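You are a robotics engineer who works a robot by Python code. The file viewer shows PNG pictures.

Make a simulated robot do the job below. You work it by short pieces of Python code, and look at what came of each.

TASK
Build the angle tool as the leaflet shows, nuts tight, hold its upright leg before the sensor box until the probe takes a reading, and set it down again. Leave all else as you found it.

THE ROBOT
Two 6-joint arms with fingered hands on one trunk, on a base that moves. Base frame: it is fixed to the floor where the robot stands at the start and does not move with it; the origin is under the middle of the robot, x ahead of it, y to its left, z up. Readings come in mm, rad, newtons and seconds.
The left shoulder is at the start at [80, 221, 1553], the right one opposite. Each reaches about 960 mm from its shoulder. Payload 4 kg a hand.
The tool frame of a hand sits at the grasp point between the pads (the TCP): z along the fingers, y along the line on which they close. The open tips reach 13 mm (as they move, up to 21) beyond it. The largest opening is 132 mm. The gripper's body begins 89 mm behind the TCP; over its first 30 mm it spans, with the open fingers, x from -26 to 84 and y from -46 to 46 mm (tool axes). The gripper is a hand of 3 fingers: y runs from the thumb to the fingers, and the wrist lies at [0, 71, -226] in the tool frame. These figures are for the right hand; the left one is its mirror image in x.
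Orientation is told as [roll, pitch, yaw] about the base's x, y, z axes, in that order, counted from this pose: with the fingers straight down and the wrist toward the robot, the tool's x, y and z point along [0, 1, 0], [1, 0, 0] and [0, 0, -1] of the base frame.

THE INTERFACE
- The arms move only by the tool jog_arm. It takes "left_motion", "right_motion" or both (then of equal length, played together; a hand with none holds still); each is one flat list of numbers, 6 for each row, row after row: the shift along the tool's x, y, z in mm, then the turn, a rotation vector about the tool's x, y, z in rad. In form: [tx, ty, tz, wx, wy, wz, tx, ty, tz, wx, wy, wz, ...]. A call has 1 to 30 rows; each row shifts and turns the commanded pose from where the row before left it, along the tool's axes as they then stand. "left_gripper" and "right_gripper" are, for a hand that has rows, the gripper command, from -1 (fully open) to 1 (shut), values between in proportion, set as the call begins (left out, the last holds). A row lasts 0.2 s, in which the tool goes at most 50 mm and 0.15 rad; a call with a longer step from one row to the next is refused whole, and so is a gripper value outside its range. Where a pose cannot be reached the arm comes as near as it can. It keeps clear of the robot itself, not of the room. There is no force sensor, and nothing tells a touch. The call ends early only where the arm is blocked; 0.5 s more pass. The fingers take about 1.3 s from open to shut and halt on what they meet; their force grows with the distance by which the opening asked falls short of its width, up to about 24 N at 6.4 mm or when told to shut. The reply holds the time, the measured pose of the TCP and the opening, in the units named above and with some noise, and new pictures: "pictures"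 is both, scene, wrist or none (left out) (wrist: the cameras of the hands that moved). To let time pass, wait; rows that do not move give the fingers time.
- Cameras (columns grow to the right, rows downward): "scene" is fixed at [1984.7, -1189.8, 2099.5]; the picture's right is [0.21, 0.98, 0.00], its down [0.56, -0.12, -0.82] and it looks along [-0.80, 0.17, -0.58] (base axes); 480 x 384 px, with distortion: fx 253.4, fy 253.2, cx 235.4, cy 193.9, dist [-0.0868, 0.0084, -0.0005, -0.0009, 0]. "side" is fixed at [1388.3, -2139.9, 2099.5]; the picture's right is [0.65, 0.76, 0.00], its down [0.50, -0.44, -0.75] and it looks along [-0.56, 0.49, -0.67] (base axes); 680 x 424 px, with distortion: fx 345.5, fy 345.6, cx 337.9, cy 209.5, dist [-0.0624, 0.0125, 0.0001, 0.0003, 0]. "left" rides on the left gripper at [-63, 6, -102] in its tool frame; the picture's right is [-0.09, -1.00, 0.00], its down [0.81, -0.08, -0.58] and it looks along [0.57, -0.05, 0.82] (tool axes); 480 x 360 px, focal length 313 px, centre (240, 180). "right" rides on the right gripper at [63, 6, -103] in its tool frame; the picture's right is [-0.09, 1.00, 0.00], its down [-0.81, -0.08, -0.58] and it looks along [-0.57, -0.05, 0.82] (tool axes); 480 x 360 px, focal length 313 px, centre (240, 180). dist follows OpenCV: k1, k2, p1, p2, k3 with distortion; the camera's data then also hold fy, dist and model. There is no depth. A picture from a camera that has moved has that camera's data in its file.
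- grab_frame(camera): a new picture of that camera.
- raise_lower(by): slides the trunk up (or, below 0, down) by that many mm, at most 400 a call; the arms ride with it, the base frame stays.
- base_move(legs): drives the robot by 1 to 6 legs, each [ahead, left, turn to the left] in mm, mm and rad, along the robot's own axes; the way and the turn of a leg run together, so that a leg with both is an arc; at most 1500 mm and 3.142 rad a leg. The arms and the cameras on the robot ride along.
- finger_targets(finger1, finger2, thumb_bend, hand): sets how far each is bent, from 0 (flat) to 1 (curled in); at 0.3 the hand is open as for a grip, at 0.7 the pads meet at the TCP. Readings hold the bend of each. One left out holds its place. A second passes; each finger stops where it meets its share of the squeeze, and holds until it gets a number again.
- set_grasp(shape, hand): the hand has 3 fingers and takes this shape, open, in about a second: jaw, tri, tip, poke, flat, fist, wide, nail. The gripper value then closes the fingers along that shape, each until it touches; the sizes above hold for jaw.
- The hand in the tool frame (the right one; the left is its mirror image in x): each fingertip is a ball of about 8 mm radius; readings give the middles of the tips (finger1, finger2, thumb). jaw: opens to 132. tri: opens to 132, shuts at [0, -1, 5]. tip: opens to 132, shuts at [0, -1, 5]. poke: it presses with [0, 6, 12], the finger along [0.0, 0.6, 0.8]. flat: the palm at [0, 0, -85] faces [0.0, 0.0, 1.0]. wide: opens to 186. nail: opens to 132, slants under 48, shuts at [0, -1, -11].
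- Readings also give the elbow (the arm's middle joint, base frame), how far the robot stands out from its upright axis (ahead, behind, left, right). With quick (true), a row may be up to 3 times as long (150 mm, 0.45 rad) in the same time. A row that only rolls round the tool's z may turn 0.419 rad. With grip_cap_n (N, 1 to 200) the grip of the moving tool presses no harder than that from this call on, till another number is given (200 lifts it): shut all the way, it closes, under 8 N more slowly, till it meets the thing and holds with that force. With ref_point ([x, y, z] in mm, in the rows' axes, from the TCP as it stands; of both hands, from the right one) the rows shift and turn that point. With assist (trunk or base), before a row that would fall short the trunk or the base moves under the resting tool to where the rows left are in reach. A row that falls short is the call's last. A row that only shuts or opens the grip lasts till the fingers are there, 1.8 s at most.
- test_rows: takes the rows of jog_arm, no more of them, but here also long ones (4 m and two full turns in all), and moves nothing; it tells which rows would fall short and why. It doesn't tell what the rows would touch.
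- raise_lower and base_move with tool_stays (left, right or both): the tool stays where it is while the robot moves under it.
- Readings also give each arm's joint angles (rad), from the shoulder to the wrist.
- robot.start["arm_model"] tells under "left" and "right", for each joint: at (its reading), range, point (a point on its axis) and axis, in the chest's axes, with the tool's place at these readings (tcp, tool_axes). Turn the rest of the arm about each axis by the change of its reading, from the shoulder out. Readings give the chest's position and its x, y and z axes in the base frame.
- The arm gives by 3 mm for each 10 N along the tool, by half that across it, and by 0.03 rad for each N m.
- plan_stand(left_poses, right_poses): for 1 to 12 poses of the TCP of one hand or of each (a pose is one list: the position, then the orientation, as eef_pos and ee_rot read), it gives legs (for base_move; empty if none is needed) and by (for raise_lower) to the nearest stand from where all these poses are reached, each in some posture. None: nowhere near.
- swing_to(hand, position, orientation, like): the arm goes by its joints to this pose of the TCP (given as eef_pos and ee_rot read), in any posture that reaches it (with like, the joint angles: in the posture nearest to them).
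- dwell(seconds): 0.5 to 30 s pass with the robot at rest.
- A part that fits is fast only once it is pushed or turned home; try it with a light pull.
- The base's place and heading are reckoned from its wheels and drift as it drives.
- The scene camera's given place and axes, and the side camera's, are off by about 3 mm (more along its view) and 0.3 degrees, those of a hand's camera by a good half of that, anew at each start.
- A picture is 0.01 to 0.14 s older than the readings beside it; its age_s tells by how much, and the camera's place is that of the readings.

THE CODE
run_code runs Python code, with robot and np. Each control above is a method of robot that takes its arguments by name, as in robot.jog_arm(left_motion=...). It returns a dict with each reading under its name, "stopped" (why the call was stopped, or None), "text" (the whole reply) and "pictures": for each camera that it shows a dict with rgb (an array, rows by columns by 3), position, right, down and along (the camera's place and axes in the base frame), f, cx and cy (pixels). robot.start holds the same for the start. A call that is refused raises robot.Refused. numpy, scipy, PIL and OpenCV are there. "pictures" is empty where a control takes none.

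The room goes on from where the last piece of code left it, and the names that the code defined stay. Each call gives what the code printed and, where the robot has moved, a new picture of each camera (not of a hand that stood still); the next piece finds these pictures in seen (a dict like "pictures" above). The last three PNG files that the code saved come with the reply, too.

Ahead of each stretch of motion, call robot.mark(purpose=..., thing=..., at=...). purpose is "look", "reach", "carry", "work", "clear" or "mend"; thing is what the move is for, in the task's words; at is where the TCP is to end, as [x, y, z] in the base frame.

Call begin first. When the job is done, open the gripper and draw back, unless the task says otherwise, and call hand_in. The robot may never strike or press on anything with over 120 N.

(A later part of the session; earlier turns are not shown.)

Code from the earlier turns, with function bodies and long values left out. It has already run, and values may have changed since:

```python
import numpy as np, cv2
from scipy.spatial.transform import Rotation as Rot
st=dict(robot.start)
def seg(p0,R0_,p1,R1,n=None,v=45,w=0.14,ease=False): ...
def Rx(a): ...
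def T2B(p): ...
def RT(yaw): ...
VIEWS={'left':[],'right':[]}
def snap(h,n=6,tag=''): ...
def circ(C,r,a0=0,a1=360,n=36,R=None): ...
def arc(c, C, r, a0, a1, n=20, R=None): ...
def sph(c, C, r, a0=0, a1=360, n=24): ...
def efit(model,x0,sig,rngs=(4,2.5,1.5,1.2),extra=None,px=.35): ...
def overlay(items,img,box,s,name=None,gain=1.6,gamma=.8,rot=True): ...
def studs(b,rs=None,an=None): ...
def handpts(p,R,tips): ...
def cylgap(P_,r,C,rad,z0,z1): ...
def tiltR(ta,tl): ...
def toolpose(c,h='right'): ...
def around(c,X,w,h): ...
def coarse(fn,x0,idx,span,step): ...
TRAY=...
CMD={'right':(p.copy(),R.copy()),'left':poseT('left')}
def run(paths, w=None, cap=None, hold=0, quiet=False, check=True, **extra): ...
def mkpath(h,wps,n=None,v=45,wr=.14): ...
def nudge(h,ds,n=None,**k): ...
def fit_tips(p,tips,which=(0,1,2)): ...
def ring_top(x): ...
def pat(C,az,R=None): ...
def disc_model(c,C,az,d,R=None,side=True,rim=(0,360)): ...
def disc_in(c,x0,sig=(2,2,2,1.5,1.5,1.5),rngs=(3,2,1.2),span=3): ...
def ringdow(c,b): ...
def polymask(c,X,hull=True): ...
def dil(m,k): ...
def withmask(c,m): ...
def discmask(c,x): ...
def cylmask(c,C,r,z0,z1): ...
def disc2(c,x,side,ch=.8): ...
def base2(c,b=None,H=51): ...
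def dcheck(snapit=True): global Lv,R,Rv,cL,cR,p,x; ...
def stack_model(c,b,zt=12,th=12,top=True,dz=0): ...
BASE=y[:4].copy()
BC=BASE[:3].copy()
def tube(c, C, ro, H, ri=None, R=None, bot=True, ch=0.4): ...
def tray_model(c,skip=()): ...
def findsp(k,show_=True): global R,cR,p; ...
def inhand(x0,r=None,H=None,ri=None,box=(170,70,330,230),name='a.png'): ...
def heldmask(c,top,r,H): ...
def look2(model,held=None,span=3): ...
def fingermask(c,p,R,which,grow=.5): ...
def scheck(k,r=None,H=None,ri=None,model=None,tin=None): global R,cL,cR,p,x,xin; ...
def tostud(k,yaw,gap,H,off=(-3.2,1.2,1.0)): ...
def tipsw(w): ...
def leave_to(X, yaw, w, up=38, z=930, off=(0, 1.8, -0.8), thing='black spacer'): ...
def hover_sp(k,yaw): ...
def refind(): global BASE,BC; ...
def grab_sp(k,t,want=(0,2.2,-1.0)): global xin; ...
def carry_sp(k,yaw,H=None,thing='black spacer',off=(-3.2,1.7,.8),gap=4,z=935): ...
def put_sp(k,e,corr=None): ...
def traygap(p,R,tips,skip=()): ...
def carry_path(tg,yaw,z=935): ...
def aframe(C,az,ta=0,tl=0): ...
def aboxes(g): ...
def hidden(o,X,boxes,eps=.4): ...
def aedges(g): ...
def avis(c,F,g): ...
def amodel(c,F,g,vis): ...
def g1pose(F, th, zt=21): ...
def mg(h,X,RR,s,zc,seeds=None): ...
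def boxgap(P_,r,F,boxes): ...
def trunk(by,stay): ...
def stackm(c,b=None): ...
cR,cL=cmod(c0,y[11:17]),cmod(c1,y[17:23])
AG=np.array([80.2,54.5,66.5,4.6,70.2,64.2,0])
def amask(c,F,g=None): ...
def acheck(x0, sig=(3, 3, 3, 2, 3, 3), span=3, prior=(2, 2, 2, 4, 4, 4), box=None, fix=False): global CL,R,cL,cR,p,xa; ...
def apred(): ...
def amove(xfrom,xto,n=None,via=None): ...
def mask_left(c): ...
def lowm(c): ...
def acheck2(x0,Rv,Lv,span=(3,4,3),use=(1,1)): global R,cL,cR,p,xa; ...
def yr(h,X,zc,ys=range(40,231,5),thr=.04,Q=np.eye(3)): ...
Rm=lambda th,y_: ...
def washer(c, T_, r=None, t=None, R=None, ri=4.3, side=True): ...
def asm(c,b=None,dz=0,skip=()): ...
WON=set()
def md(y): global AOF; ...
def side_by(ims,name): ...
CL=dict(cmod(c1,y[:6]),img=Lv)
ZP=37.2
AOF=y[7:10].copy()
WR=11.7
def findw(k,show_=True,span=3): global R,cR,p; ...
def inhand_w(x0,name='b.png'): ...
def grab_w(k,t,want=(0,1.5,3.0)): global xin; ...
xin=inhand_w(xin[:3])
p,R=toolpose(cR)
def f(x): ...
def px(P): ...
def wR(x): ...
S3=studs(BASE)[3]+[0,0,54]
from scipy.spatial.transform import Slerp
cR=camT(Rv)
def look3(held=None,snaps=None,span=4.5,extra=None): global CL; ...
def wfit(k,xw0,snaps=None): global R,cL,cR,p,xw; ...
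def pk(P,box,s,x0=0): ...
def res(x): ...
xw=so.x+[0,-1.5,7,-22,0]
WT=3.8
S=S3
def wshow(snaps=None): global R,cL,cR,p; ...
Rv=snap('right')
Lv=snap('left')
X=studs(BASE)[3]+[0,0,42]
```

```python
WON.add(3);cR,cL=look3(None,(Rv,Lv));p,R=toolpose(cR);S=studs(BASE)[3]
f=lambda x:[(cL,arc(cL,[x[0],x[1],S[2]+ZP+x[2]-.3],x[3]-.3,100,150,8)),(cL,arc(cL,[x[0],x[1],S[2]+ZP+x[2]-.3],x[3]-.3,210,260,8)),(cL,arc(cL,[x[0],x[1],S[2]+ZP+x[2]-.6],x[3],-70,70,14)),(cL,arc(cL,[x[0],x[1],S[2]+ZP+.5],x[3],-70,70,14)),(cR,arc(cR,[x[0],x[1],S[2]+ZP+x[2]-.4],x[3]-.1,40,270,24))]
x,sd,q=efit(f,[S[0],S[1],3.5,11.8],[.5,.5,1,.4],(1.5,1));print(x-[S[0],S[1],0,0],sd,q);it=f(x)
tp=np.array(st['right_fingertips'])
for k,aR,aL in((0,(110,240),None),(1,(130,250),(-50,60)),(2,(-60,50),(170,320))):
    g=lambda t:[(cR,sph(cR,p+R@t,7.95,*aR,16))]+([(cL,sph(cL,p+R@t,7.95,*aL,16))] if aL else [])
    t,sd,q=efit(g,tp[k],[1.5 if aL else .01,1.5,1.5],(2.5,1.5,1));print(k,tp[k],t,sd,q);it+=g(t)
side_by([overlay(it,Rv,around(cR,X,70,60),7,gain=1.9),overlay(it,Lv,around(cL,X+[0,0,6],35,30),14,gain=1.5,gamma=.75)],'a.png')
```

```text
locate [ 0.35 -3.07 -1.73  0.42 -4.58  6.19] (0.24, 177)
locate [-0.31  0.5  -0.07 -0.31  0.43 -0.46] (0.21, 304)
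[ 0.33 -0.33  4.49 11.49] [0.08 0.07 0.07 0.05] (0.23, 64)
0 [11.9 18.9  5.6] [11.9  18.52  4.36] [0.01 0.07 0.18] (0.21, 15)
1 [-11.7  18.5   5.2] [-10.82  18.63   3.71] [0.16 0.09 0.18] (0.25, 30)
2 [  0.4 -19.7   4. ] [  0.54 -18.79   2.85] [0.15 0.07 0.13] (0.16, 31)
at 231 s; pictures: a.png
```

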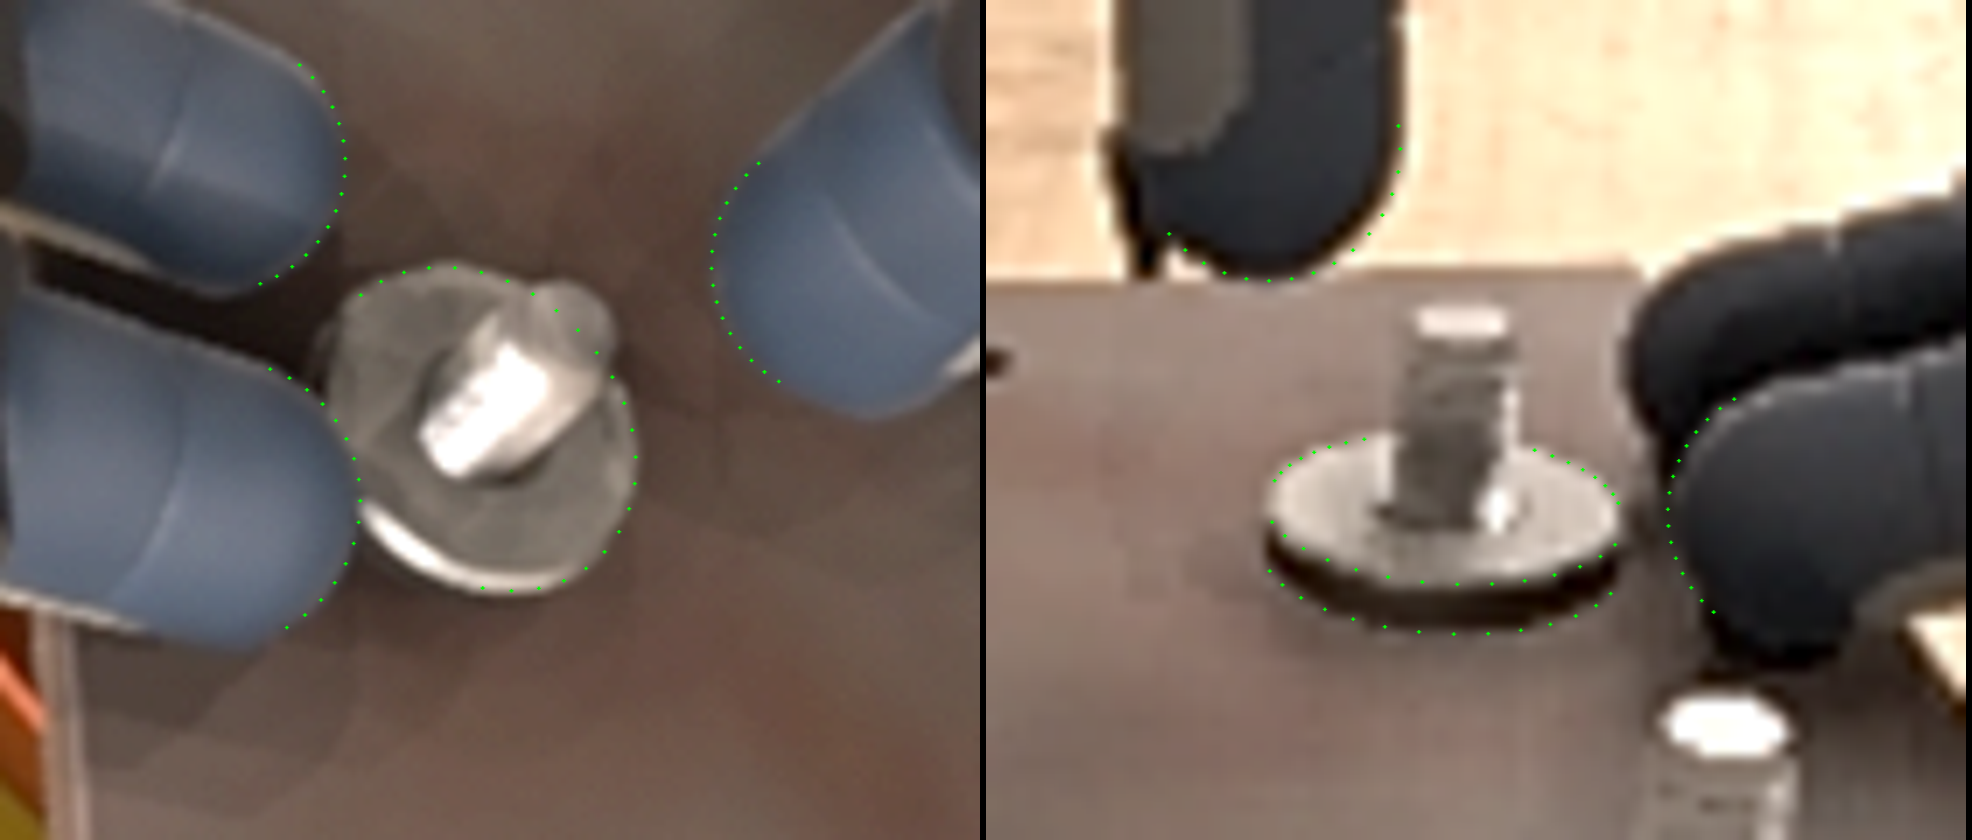

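```python
WT=4.0;WR=11.7
def RW(yaw,d=-2): return RT(yaw)@Rx(np.radians(d))
def AF(b=None):
    b=BASE if b is None else b;return aframe(np.array(b[:3])+[AOF[0],AOF[1],ZP],b[3]+90+AOF[2])
NUTZ={}
def asmgap(p,R,tips,skip=()):
    P_,r=handpts(p,R,tips);g={'leg':boxgap(P_,r,AF(),aboxes(AG)[1:]).min(),'plate':boxgap(P_,r,AF(),aboxes(AG)[:1]).min()}
    for k,s_ in enumerate(studs(BASE)):
        if k not in skip: g['s%d'%k]=cylgap(P_,r,s_,13 if k in NUTZ else 4,s_[2]+37,NUTZ.get(k,s_[2]+54)).min()
    return {k:round(float(v),1) for k,v in g.items()}
def pathgap(path,tips,skip=(),p0=None):
    a=p0 or CMD['right'];best=(99,)
    for b in path:
        for q_ in seg(a[0],a[1],b[0],b[1],n=4):
            g=asmgap(q_[0]-COFF,q_[1],tips,skip);k=min(g,key=g.get)
            if g[k]<best[0]: best=(g[k],k,q_[0].round())
        a=b
    return best
COFF=np.array([-2.3,3.4,1.0])
def slerp(Ra,Rb,s): return Slerp([0,1],Rot.from_matrix([Ra,Rb]))(s).as_matrix()
def to_tray(X,Rg,w,up=30,thing='washer',off=(-.8,2.2,-.8),want=(0,1.6,16),z=925,Rmid=None):
    p0,R0_=CMD['right'];tg=np.array(X)-Rg@np.array(want,float)+off
    path=mkpath('right',[(p0+[0,0,up],R0_)],[1]);print('up',pathgap(path,np.array(st['right_fingertips'])));run({'right':path},quiet=True)
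    p0=CMD['right'][0];d=(tg-p0)*[1,1,0];L=np.linalg.norm(d);u=d/L;P=lambda s,z_:np.r_[(p0+u*s)[:2],z_];z=max(z,p0[2])
    robot.mark(purpose='reach',thing=thing,at=list(T2B(tg-[0,0,15])))
    path=mkpath('right',[(P(130,z),slerp(R0_,Rg,.2)),(P(L-100,z-8),slerp(R0_,Rg,.9)),(P(L-18,tg[2]+18),slerp(R0_,Rg,.99)),(tg,Rg)],v=47,wr=.145)
    g=pathgap(path,tipsw(w));print('way',g);assert g[0]>3;run({'right':path},w=w)
to_tray(TRAY['w2'][0],RW(110),29,up=34)
def refind():
    global BASE,BC,CL
    Lv=snap('left',8);c=withmask(dict(CL,img=Lv),mask_left(CL));x,sd,q=efit(lambda b:asm(c,b),BASE,(3,3,0,2),(3,2,1.2,1));print('base moved',x-BASE,q);BASE=x;BC=x[:3].copy()
refind();t=findw('w2',span=4.5)
```

```text
up (9.3, 'plate', array([108., 216., 903.]))
way (22.1, 's3', array([110., 205., 929.]))
right T [ 207.89 -284.57  866.3 ] rpy [ -0.34  -1.89 110.2 ] w 29.1 q [ 0.45  0.12  1.23 -0.57 -0.92 -2.11] tips [[11.6, 22.1, 5.2], [-12.0, 22.2, 5.1], [-0.3, -23.9, 4.6]] zc 1576.4 t 234.6
base moved [0.14 0.23 0.   0.02] (0.22, 322)
locate [-1.36 -1.13 -0.2  -1.99  2.37  5.66] (0.22, 109)
w2 [ 205.14 -280.62] (0.19, 29) top in tool [ 0.04  3.99 17.16] cmd-tool [-1.74  4.53 -1.86]
at 235 s; pictures: scene, right, side, a.png
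```

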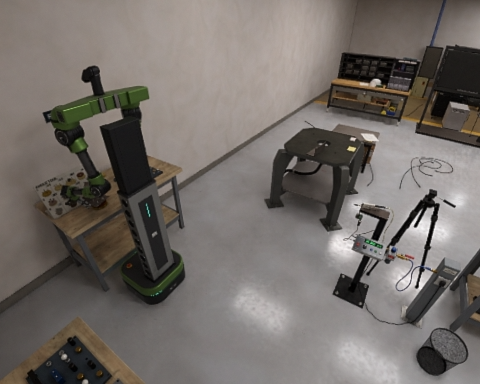

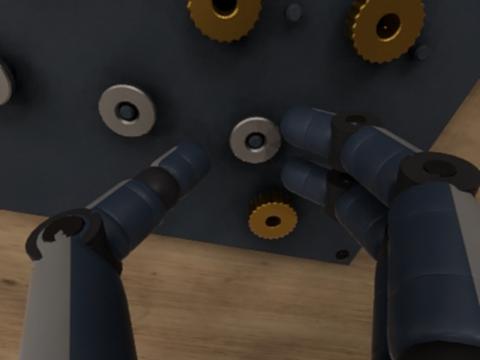

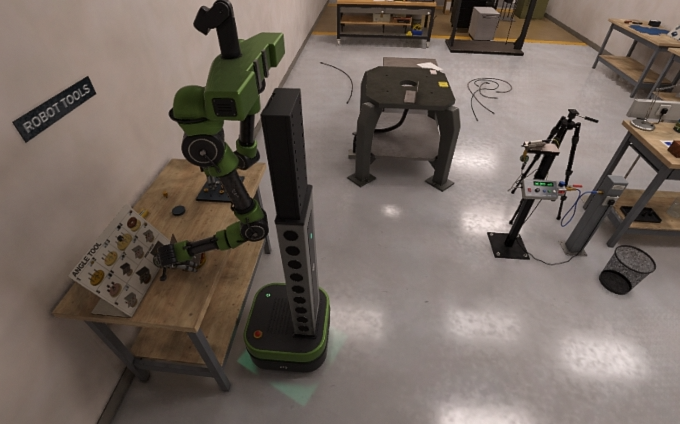

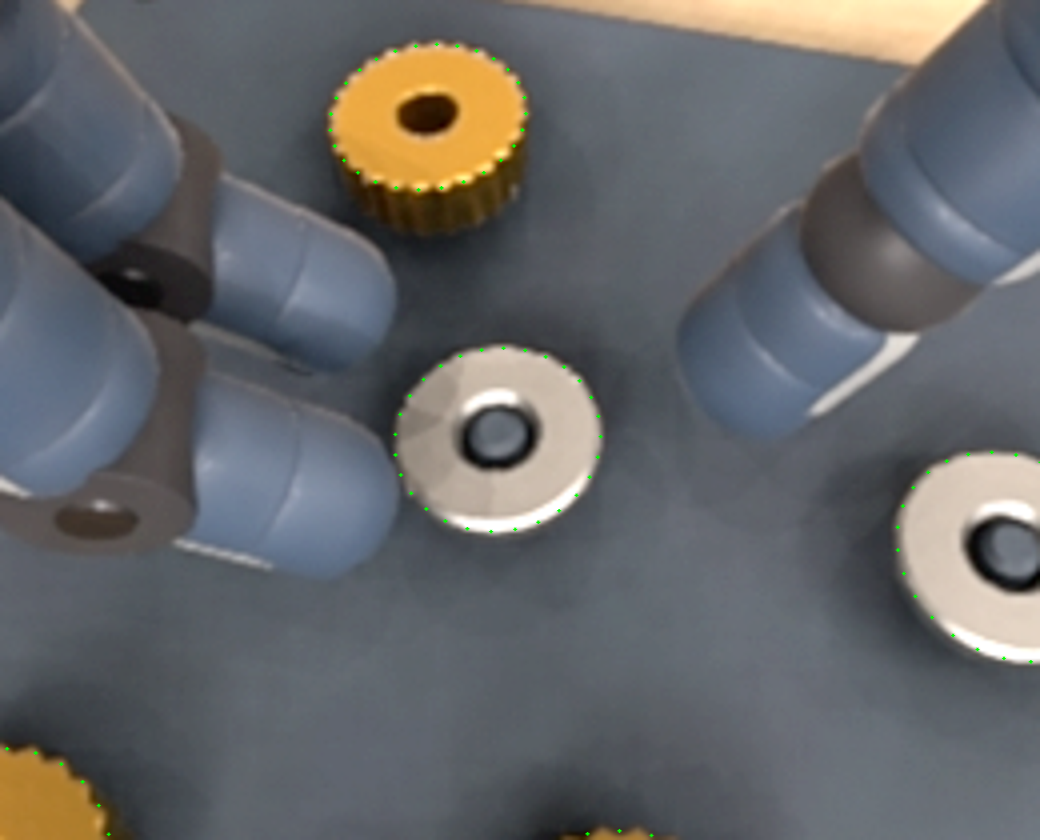

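```python
def grab_w(k,t,want=(0,1.5,1.4)):
    global xin
    want=np.array(want);d=R@(t-want+[0,0,.4]);nudge('right',[d*[1,1,.4],d],n=[1,1],quiet=True)
    t=findw(k,False)
    if np.abs(t-want)[:2].max()>.9 or t[2]-want[2]>.6:
        d=R@(t-want);nudge('right',[d],n=[1],quiet=True);t=findw(k,False)
    nudge('right',[[0,0,0]],n=[1],w=0,cap=6,hold=2)
    xin=inhand_w([0,1.5,t[2]]);TRAY.pop(k);print(fit_tips(VIEWS['right'][-1],np.array(st['right_fingertips'])))
grab_w('w2',t)
```

```text
locate [-0.76 -1.65 -1.03 -0.82 -0.08  4.65] (0.27, 99)
w2 [ 205.17 -280.63] (0.23, 29) top in tool [0.86 0.07 1.55] cmd-tool [-2.09  2.91 -2.47]
locate [-1.73 -0.8  -0.84 -1.95  1.26  4.56] (0.29, 102)
w2 [ 205.1  -280.66] (0.3, 28) top in tool [0.38 1.16 1.35] cmd-tool [-2.26  2.48 -2.44]
right T [ 205.66 -281.99  850.7 ] rpy [ -0.34  -1.49 110.15] w 16.3 q [ 0.44  0.13  1.17 -0.6  -0.87 -2.06] tips [[12.8, 14.5, 5.1], [-12.3, 15.9, 4.3], [-0.5, -16.4, 2.7]] zc 1576.4 t 237.6
top in tool [-0.65  1.12  2.16] tilt [-2.38  0.45] (0.09, 33)
[[ 12.    14.64   4.22]
 [-12.    15.53   2.49]
 [  0.   -16.78   0.15]]
at 238 s; pictures: scene, right, side, b.png
```

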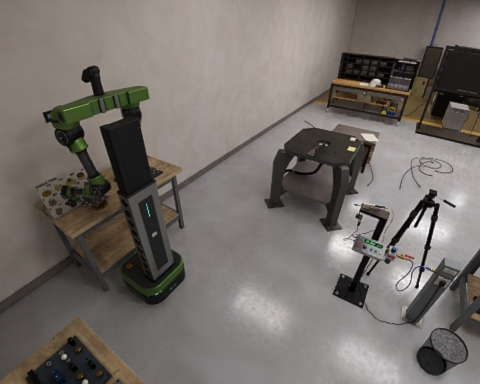

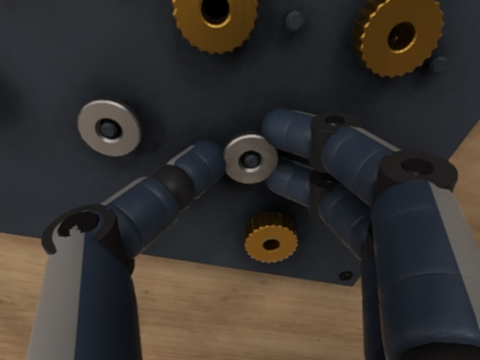

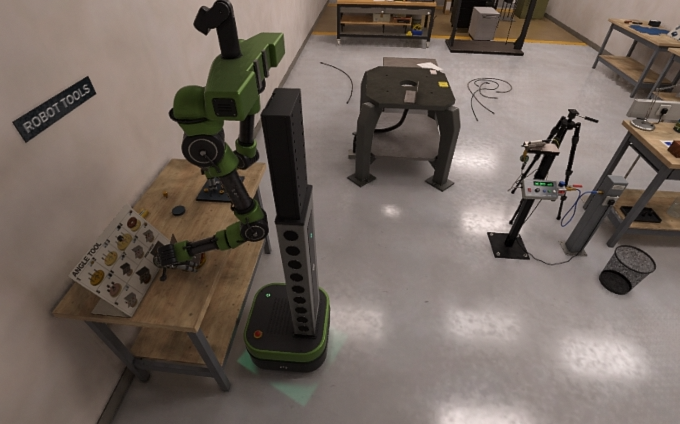

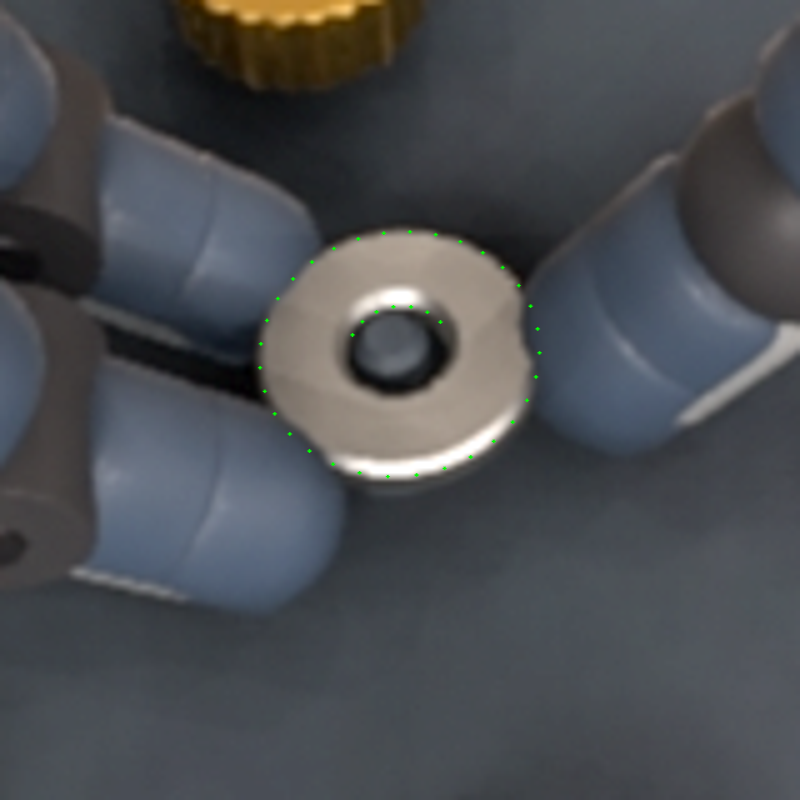

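```python
robot.mark(purpose='carry',thing='washer',at=list(T2B(studs(BASE)[1]+[0,0,52])))
nudge('right',[[0,0,3],[0,0,9],[0,0,24]],n=[1,1,1]);xin=inhand_w(xin[:3])
assert np.abs(xin[3:]).max()<6 and st['right_grip_width']>15
def carry_asm(k,Rg,ttop,H,gap=5,z=918,w=None):
    # ttop: top centre of the part in the tool; comes in along the leg from the right
    S=studs(BASE)[k]+[0,0,54];tg=S+[0,0,gap+H]-Rg@ttop+COFF;p0,R0_=CMD['right'];u=AF()[1][:,1];z=max(z,tg[2]+10)
    e0=np.r_[(tg-u*(135+(AF()[1].T@(S-BC))[1]))[:2],z];d=(e0-p0)*[1,1,0];L=np.linalg.norm(d)
    wps=[(p0+d/L*45+[0,0,(z-p0[2])*.7],slerp(R0_,Rg,.1)),(e0,slerp(R0_,Rg,.85)),(np.r_[(tg-u*16)[:2],z],Rg),(tg,Rg)]
    path=mkpath('right',wps,v=45,wr=.14);g=pathgap(path,np.array(st['right_fingertips']),skip=(k,));print('way',g);assert g[0]>3;run({'right':path})
def wcheck(k,span=4.5):
    global cR,cL,p,R,xin
    cR,cL=look3((xin[:3],WR,WT),span=span);p,R=toolpose(cR);S=studs(BASE)[k]+[0,0,54]
    a=withmask(cR,fingermask(cR,p,R,[0],.2));b=withmask(cL,fingermask(cL,p,R,[0,1,2],.8))
    def f(x):
        Rr=tiltR(x[3],x[4]);T_=p+R@x[:3];n=Rr[:,2]
        return [(a,arc(a,T_-n*.35,WR-.15,100,260,20,Rr)),(a,arc(a,T_-n*.6,WR,-80,80,18,Rr)),(a,arc(a,T_-n*.7,4.3,120,240,7,Rr))]
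    x0=np.r_[xin[:2],WZ,0,0];x0=coarse(f,x0,(0,1),(1.5,1.5),(.75,.75));xin,sd,q=efit(f,x0,[1,1,.4,3,3],(1.5,1.2,1));Rr=tiltR(*xin[3:]);T_=p+R@xin[:3];e=T_-Rr[:,2]*WT-S
    print('in tool',xin,q,'\nbottom - stud top',e,'cmd-tool',CMD['right'][0]-p,asmgap(p,R,np.array(st['right_fingertips'])))
    it=[(dict(c,img=cR['img']),X) for c,X in f(xin)]+[(cL,circ(T_-Rr@[0,0,.4],WR,n=30,R=Rr)),(cL,arc(cL,T_-Rr@[0,0,WT-.4],WR,-90,90,16,Rr))]+asm(cR)+asm(cL)
    side_by([overlay(it,cR['img'],around(cR,T_,70,60),7,gain=1.9),overlay(it,cL['img'],around(cL,T_,35,30),14,gain=1.5,gamma=.75)],'a.png');return e
WZ=1.6
carry_asm(1,RW(110),xin[:3],WT);e=wcheck(1)
```

```text
right T [ 205.91 -280.01  874.7 ] rpy [ -0.29  -1.72 110.15] w 16.3 q [ 0.44  0.1   1.27 -0.56 -0.94 -2.12] tips [[12.8, 14.5, 5.1], [-12.3, 15.9, 4.3], [-0.5, -16.4, 2.7]] zc 1576.4 t 238.7
top in tool [-1.16  0.95  2.27] tilt [ 2.69 -2.19] (0.32, 30)
way (15.4, 'plate', array([148., 282., 900.]))
right T [147.87 279.68 897.9 ] rpy [ -0.11  -1.78 110.15] w 16.2 q [-0.9   0.37  0.98 -0.56 -1.71 -0.99] tips [[12.8, 14.5, 5.1], [-12.3, 15.9, 4.3], [-0.5, -16.4, 2.7]] zc 1575.3 t 242.3
locate [-0.05 -1.22  0.2   0.55  2.43  8.88] (0.28, 120)
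locate [ 0.19  1.46 -0.5  -1.6   0.27  0.14] (0.22, 256)
in tool [-0.9   1.31  1.79  0.34 -0.77] (0.16, 36) 
bottom - stud top [-2.46  1.37  5.33] cmd-tool [-0.22  2.32  1.17] {'leg': 24.6, 'plate': 15.3, 's0': 25.1, 's1': 6.1, 's2': 26.5, 's3': 51.3}
at 242 s; pictures: scene, right, side, b.png, a.png
```

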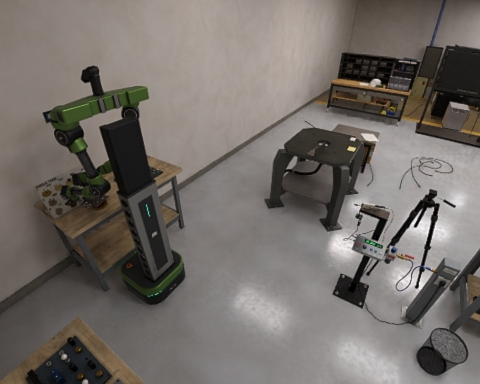

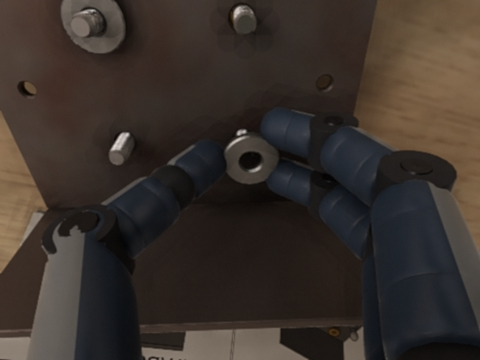

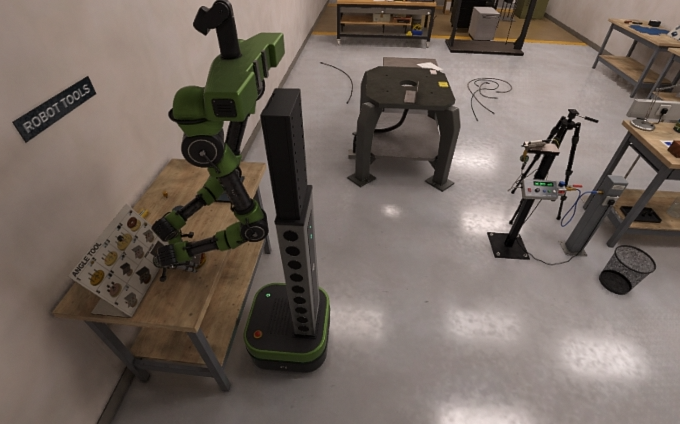

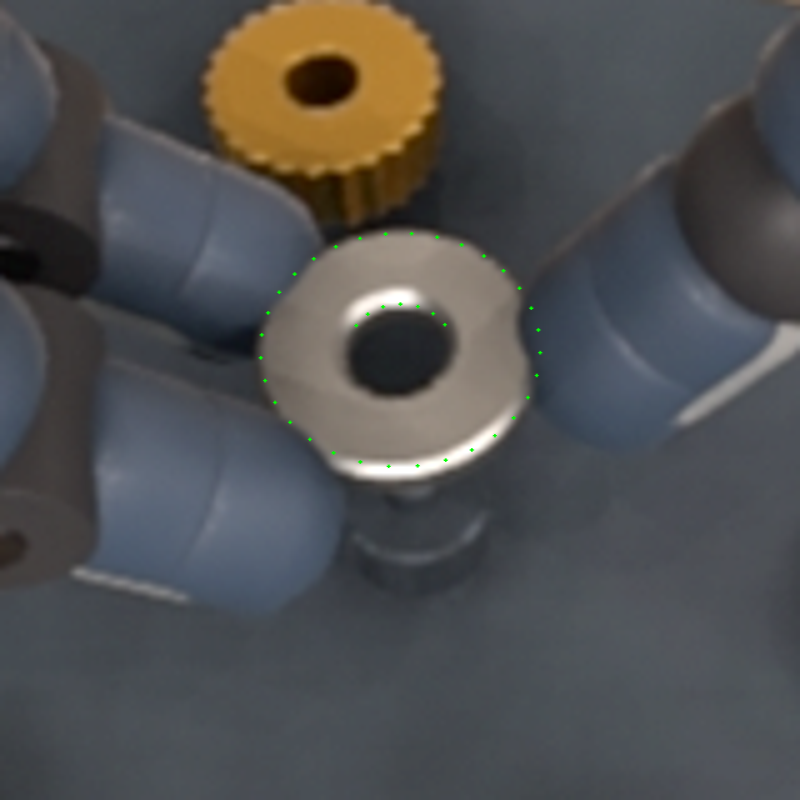

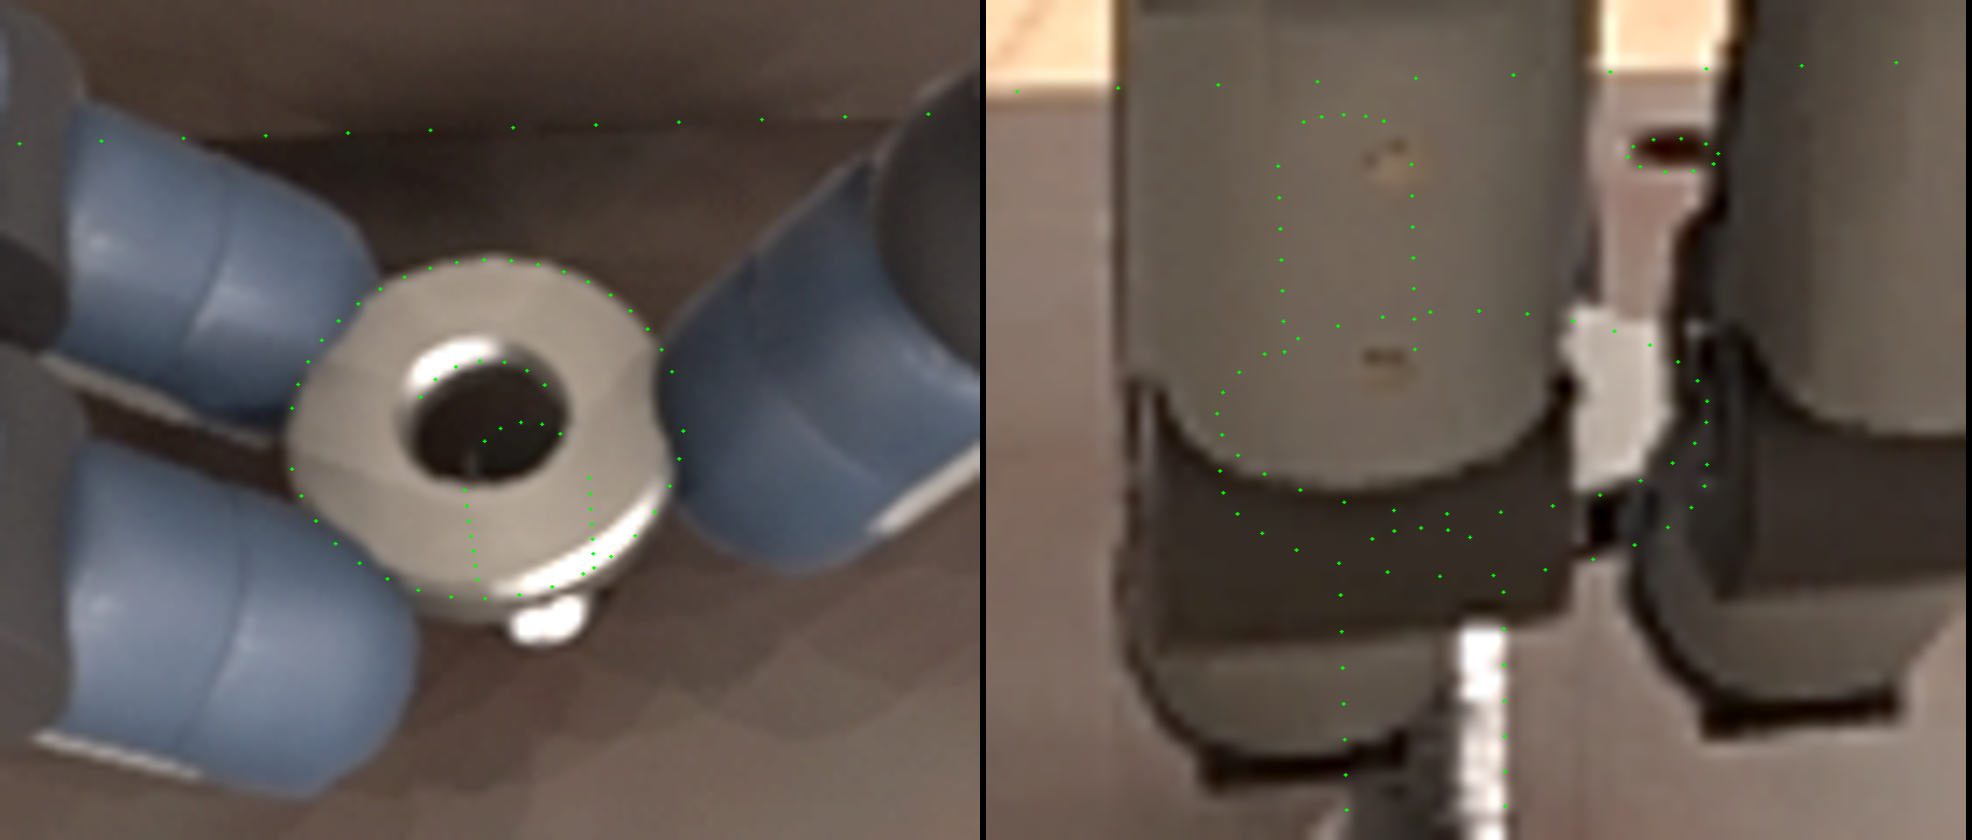

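```python
nudge('right',[[2.6,-1.3,-3.8]],n=[2],quiet=True);e=wcheck(1,span=2.25)
```

```text
locate [-0.78 -1.38 -0.64  0.31  2.46  7.69] (0.17, 100)
locate [ 0.09  1.36 -0.63 -1.99  0.11 -0.75] (0.24, 265)
in tool [-0.9   1.31  1.75  0.12 -1.06] (0.16, 37) 
bottom - stud top [2.26 0.26 2.57] cmd-tool [-2.32  2.16  0.17] {'leg': 20.4, 'plate': 12.5, 's0': 21.8, 's1': 5.6, 's2': 29.4, 's3': 52.9}
at 244 s; pictures: scene, right, side, a.png
```

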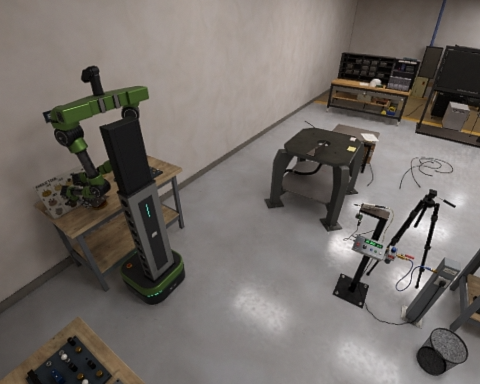

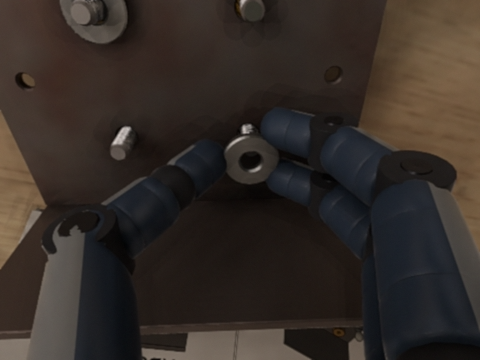

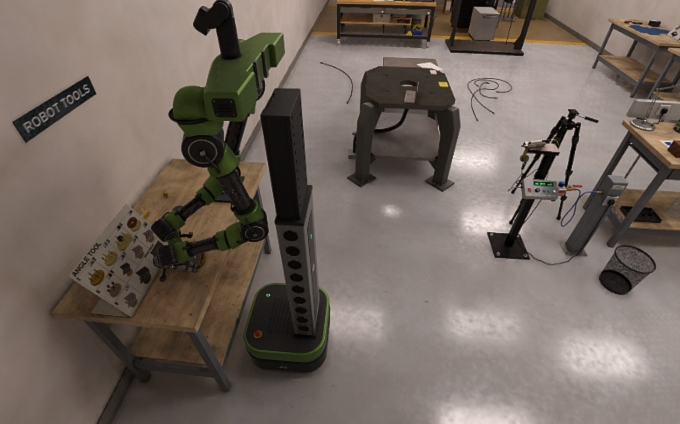

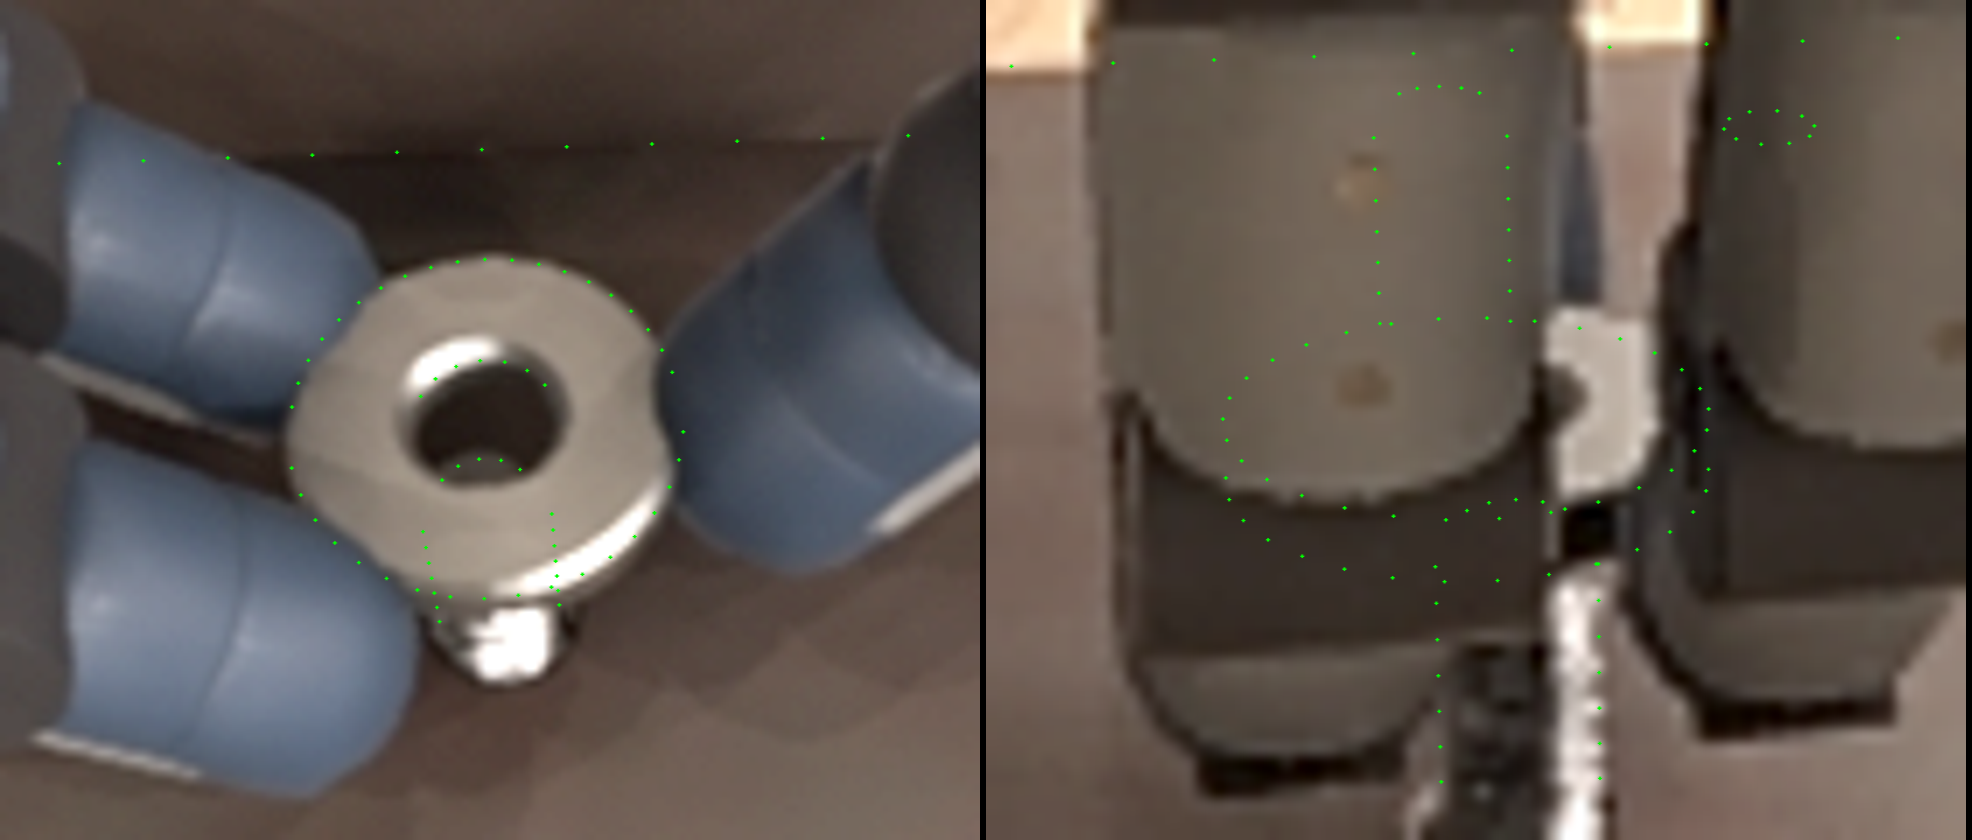

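```python
nudge('right',[[-2.0,-.2,-1.5]],n=[2],quiet=True);e=wcheck(1,span=2.25)
```

```text
locate [-0.1  -2.2  -0.18 -1.14  3.85  7.1 ] (0.3, 116)
locate [ 0.05  1.47 -0.54 -1.91  0.12  0.04] (0.22, 253)
in tool [-0.89  1.3   1.82 -0.34 -0.39] (0.15, 37) 
bottom - stud top [ 0.68 -0.87  0.83] cmd-tool [-2.72  3.03  0.34] {'leg': 22.3, 'plate': 10.8, 's0': 20.0, 's1': 6.3, 's2': 27.3, 's3': 50.5}
at 244 s; pictures: scene, side, a.png
```

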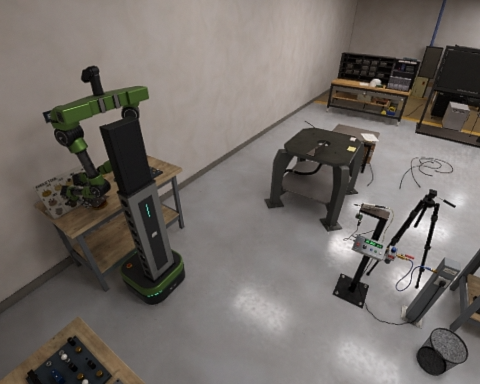

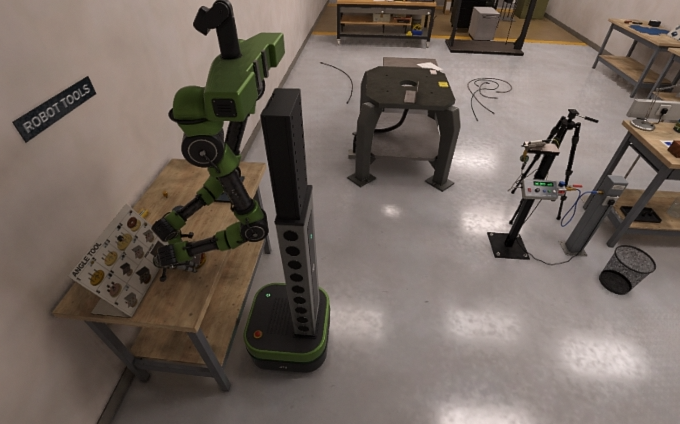

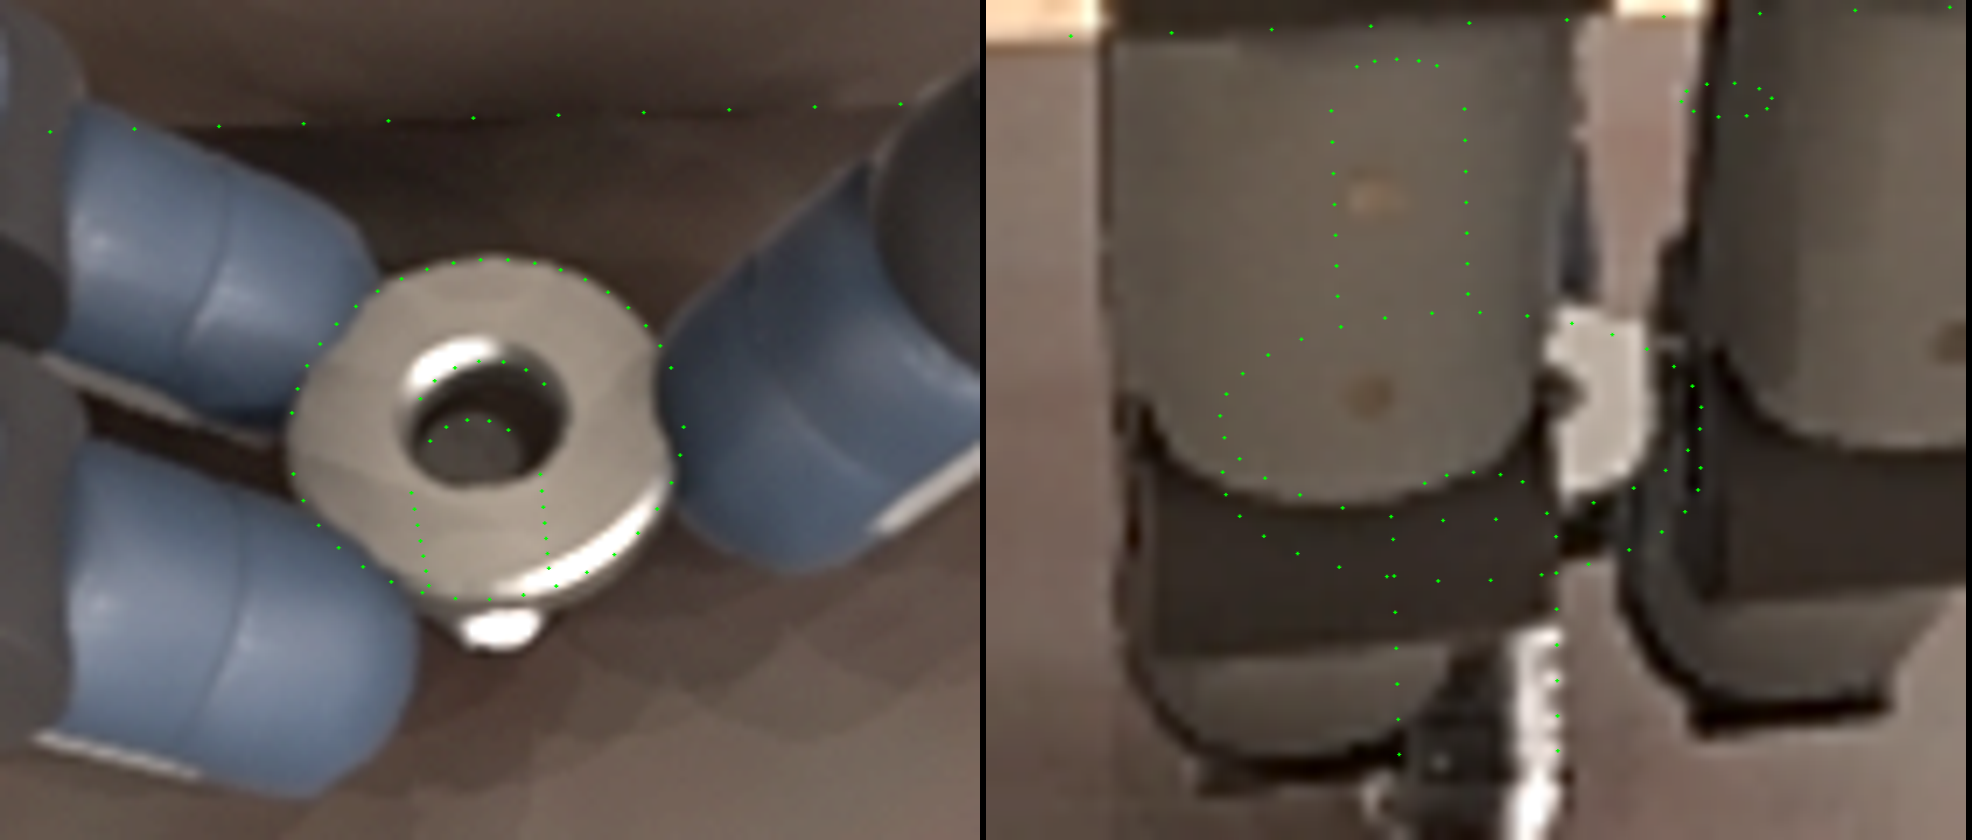

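```python
def put_w(k,c_,e):
    t0=xin.copy();nudge('right',[[c_[0],c_[1],-1],[c_[0],c_[1],-(e[2]+6.5)]],n=[1,3],quiet=True);e=wcheck(k,span=2.25)
    assert np.hypot(*e[:2])<1.4 and e[2]<-4.5 and np.abs(xin[:2]-t0[:2]).max()<1.2 and np.abs(xin[3:]).max()<9
    robot.mark(purpose='clear',thing='washer',at=list(T2B(p+[0,0,25])))
    nudge('right',[[0,0,0]],n=[1],w=25,cap=200,quiet=True);WON.add(k)
    Rv=snap('right');Lv=snap('left');X=studs(BASE)[k]+[0,0,42]
    side_by([overlay([],Rv,around(cR,X,70,60),5,gain=1.9),overlay([],Lv,around(cL,X,35,30),10,gain=1.5,gamma=.75)],'b.png')
put_w(1,[-.2,.65],e)
```

```text
locate [-0.62 -0.77 -0.6  -0.61  0.77  5.97] (0.27, 100)
locate [-0.04  1.61 -0.52 -2.15  0.49  0.9 ] (0.22, 246)
in tool [-0.78  0.91  1.54  1.19 -1.88] (0.14, 36) 
bottom - stud top [ 0.57 -0.23 -6.15] cmd-tool [-2.88  2.72  0.25] {'leg': 21.7, 'plate': 3.0, 's0': 15.9, 's1': 5.8, 's2': 28.3, 's3': 47.9}
at 247 s; pictures: scene, right, side, a.png, b.png
```

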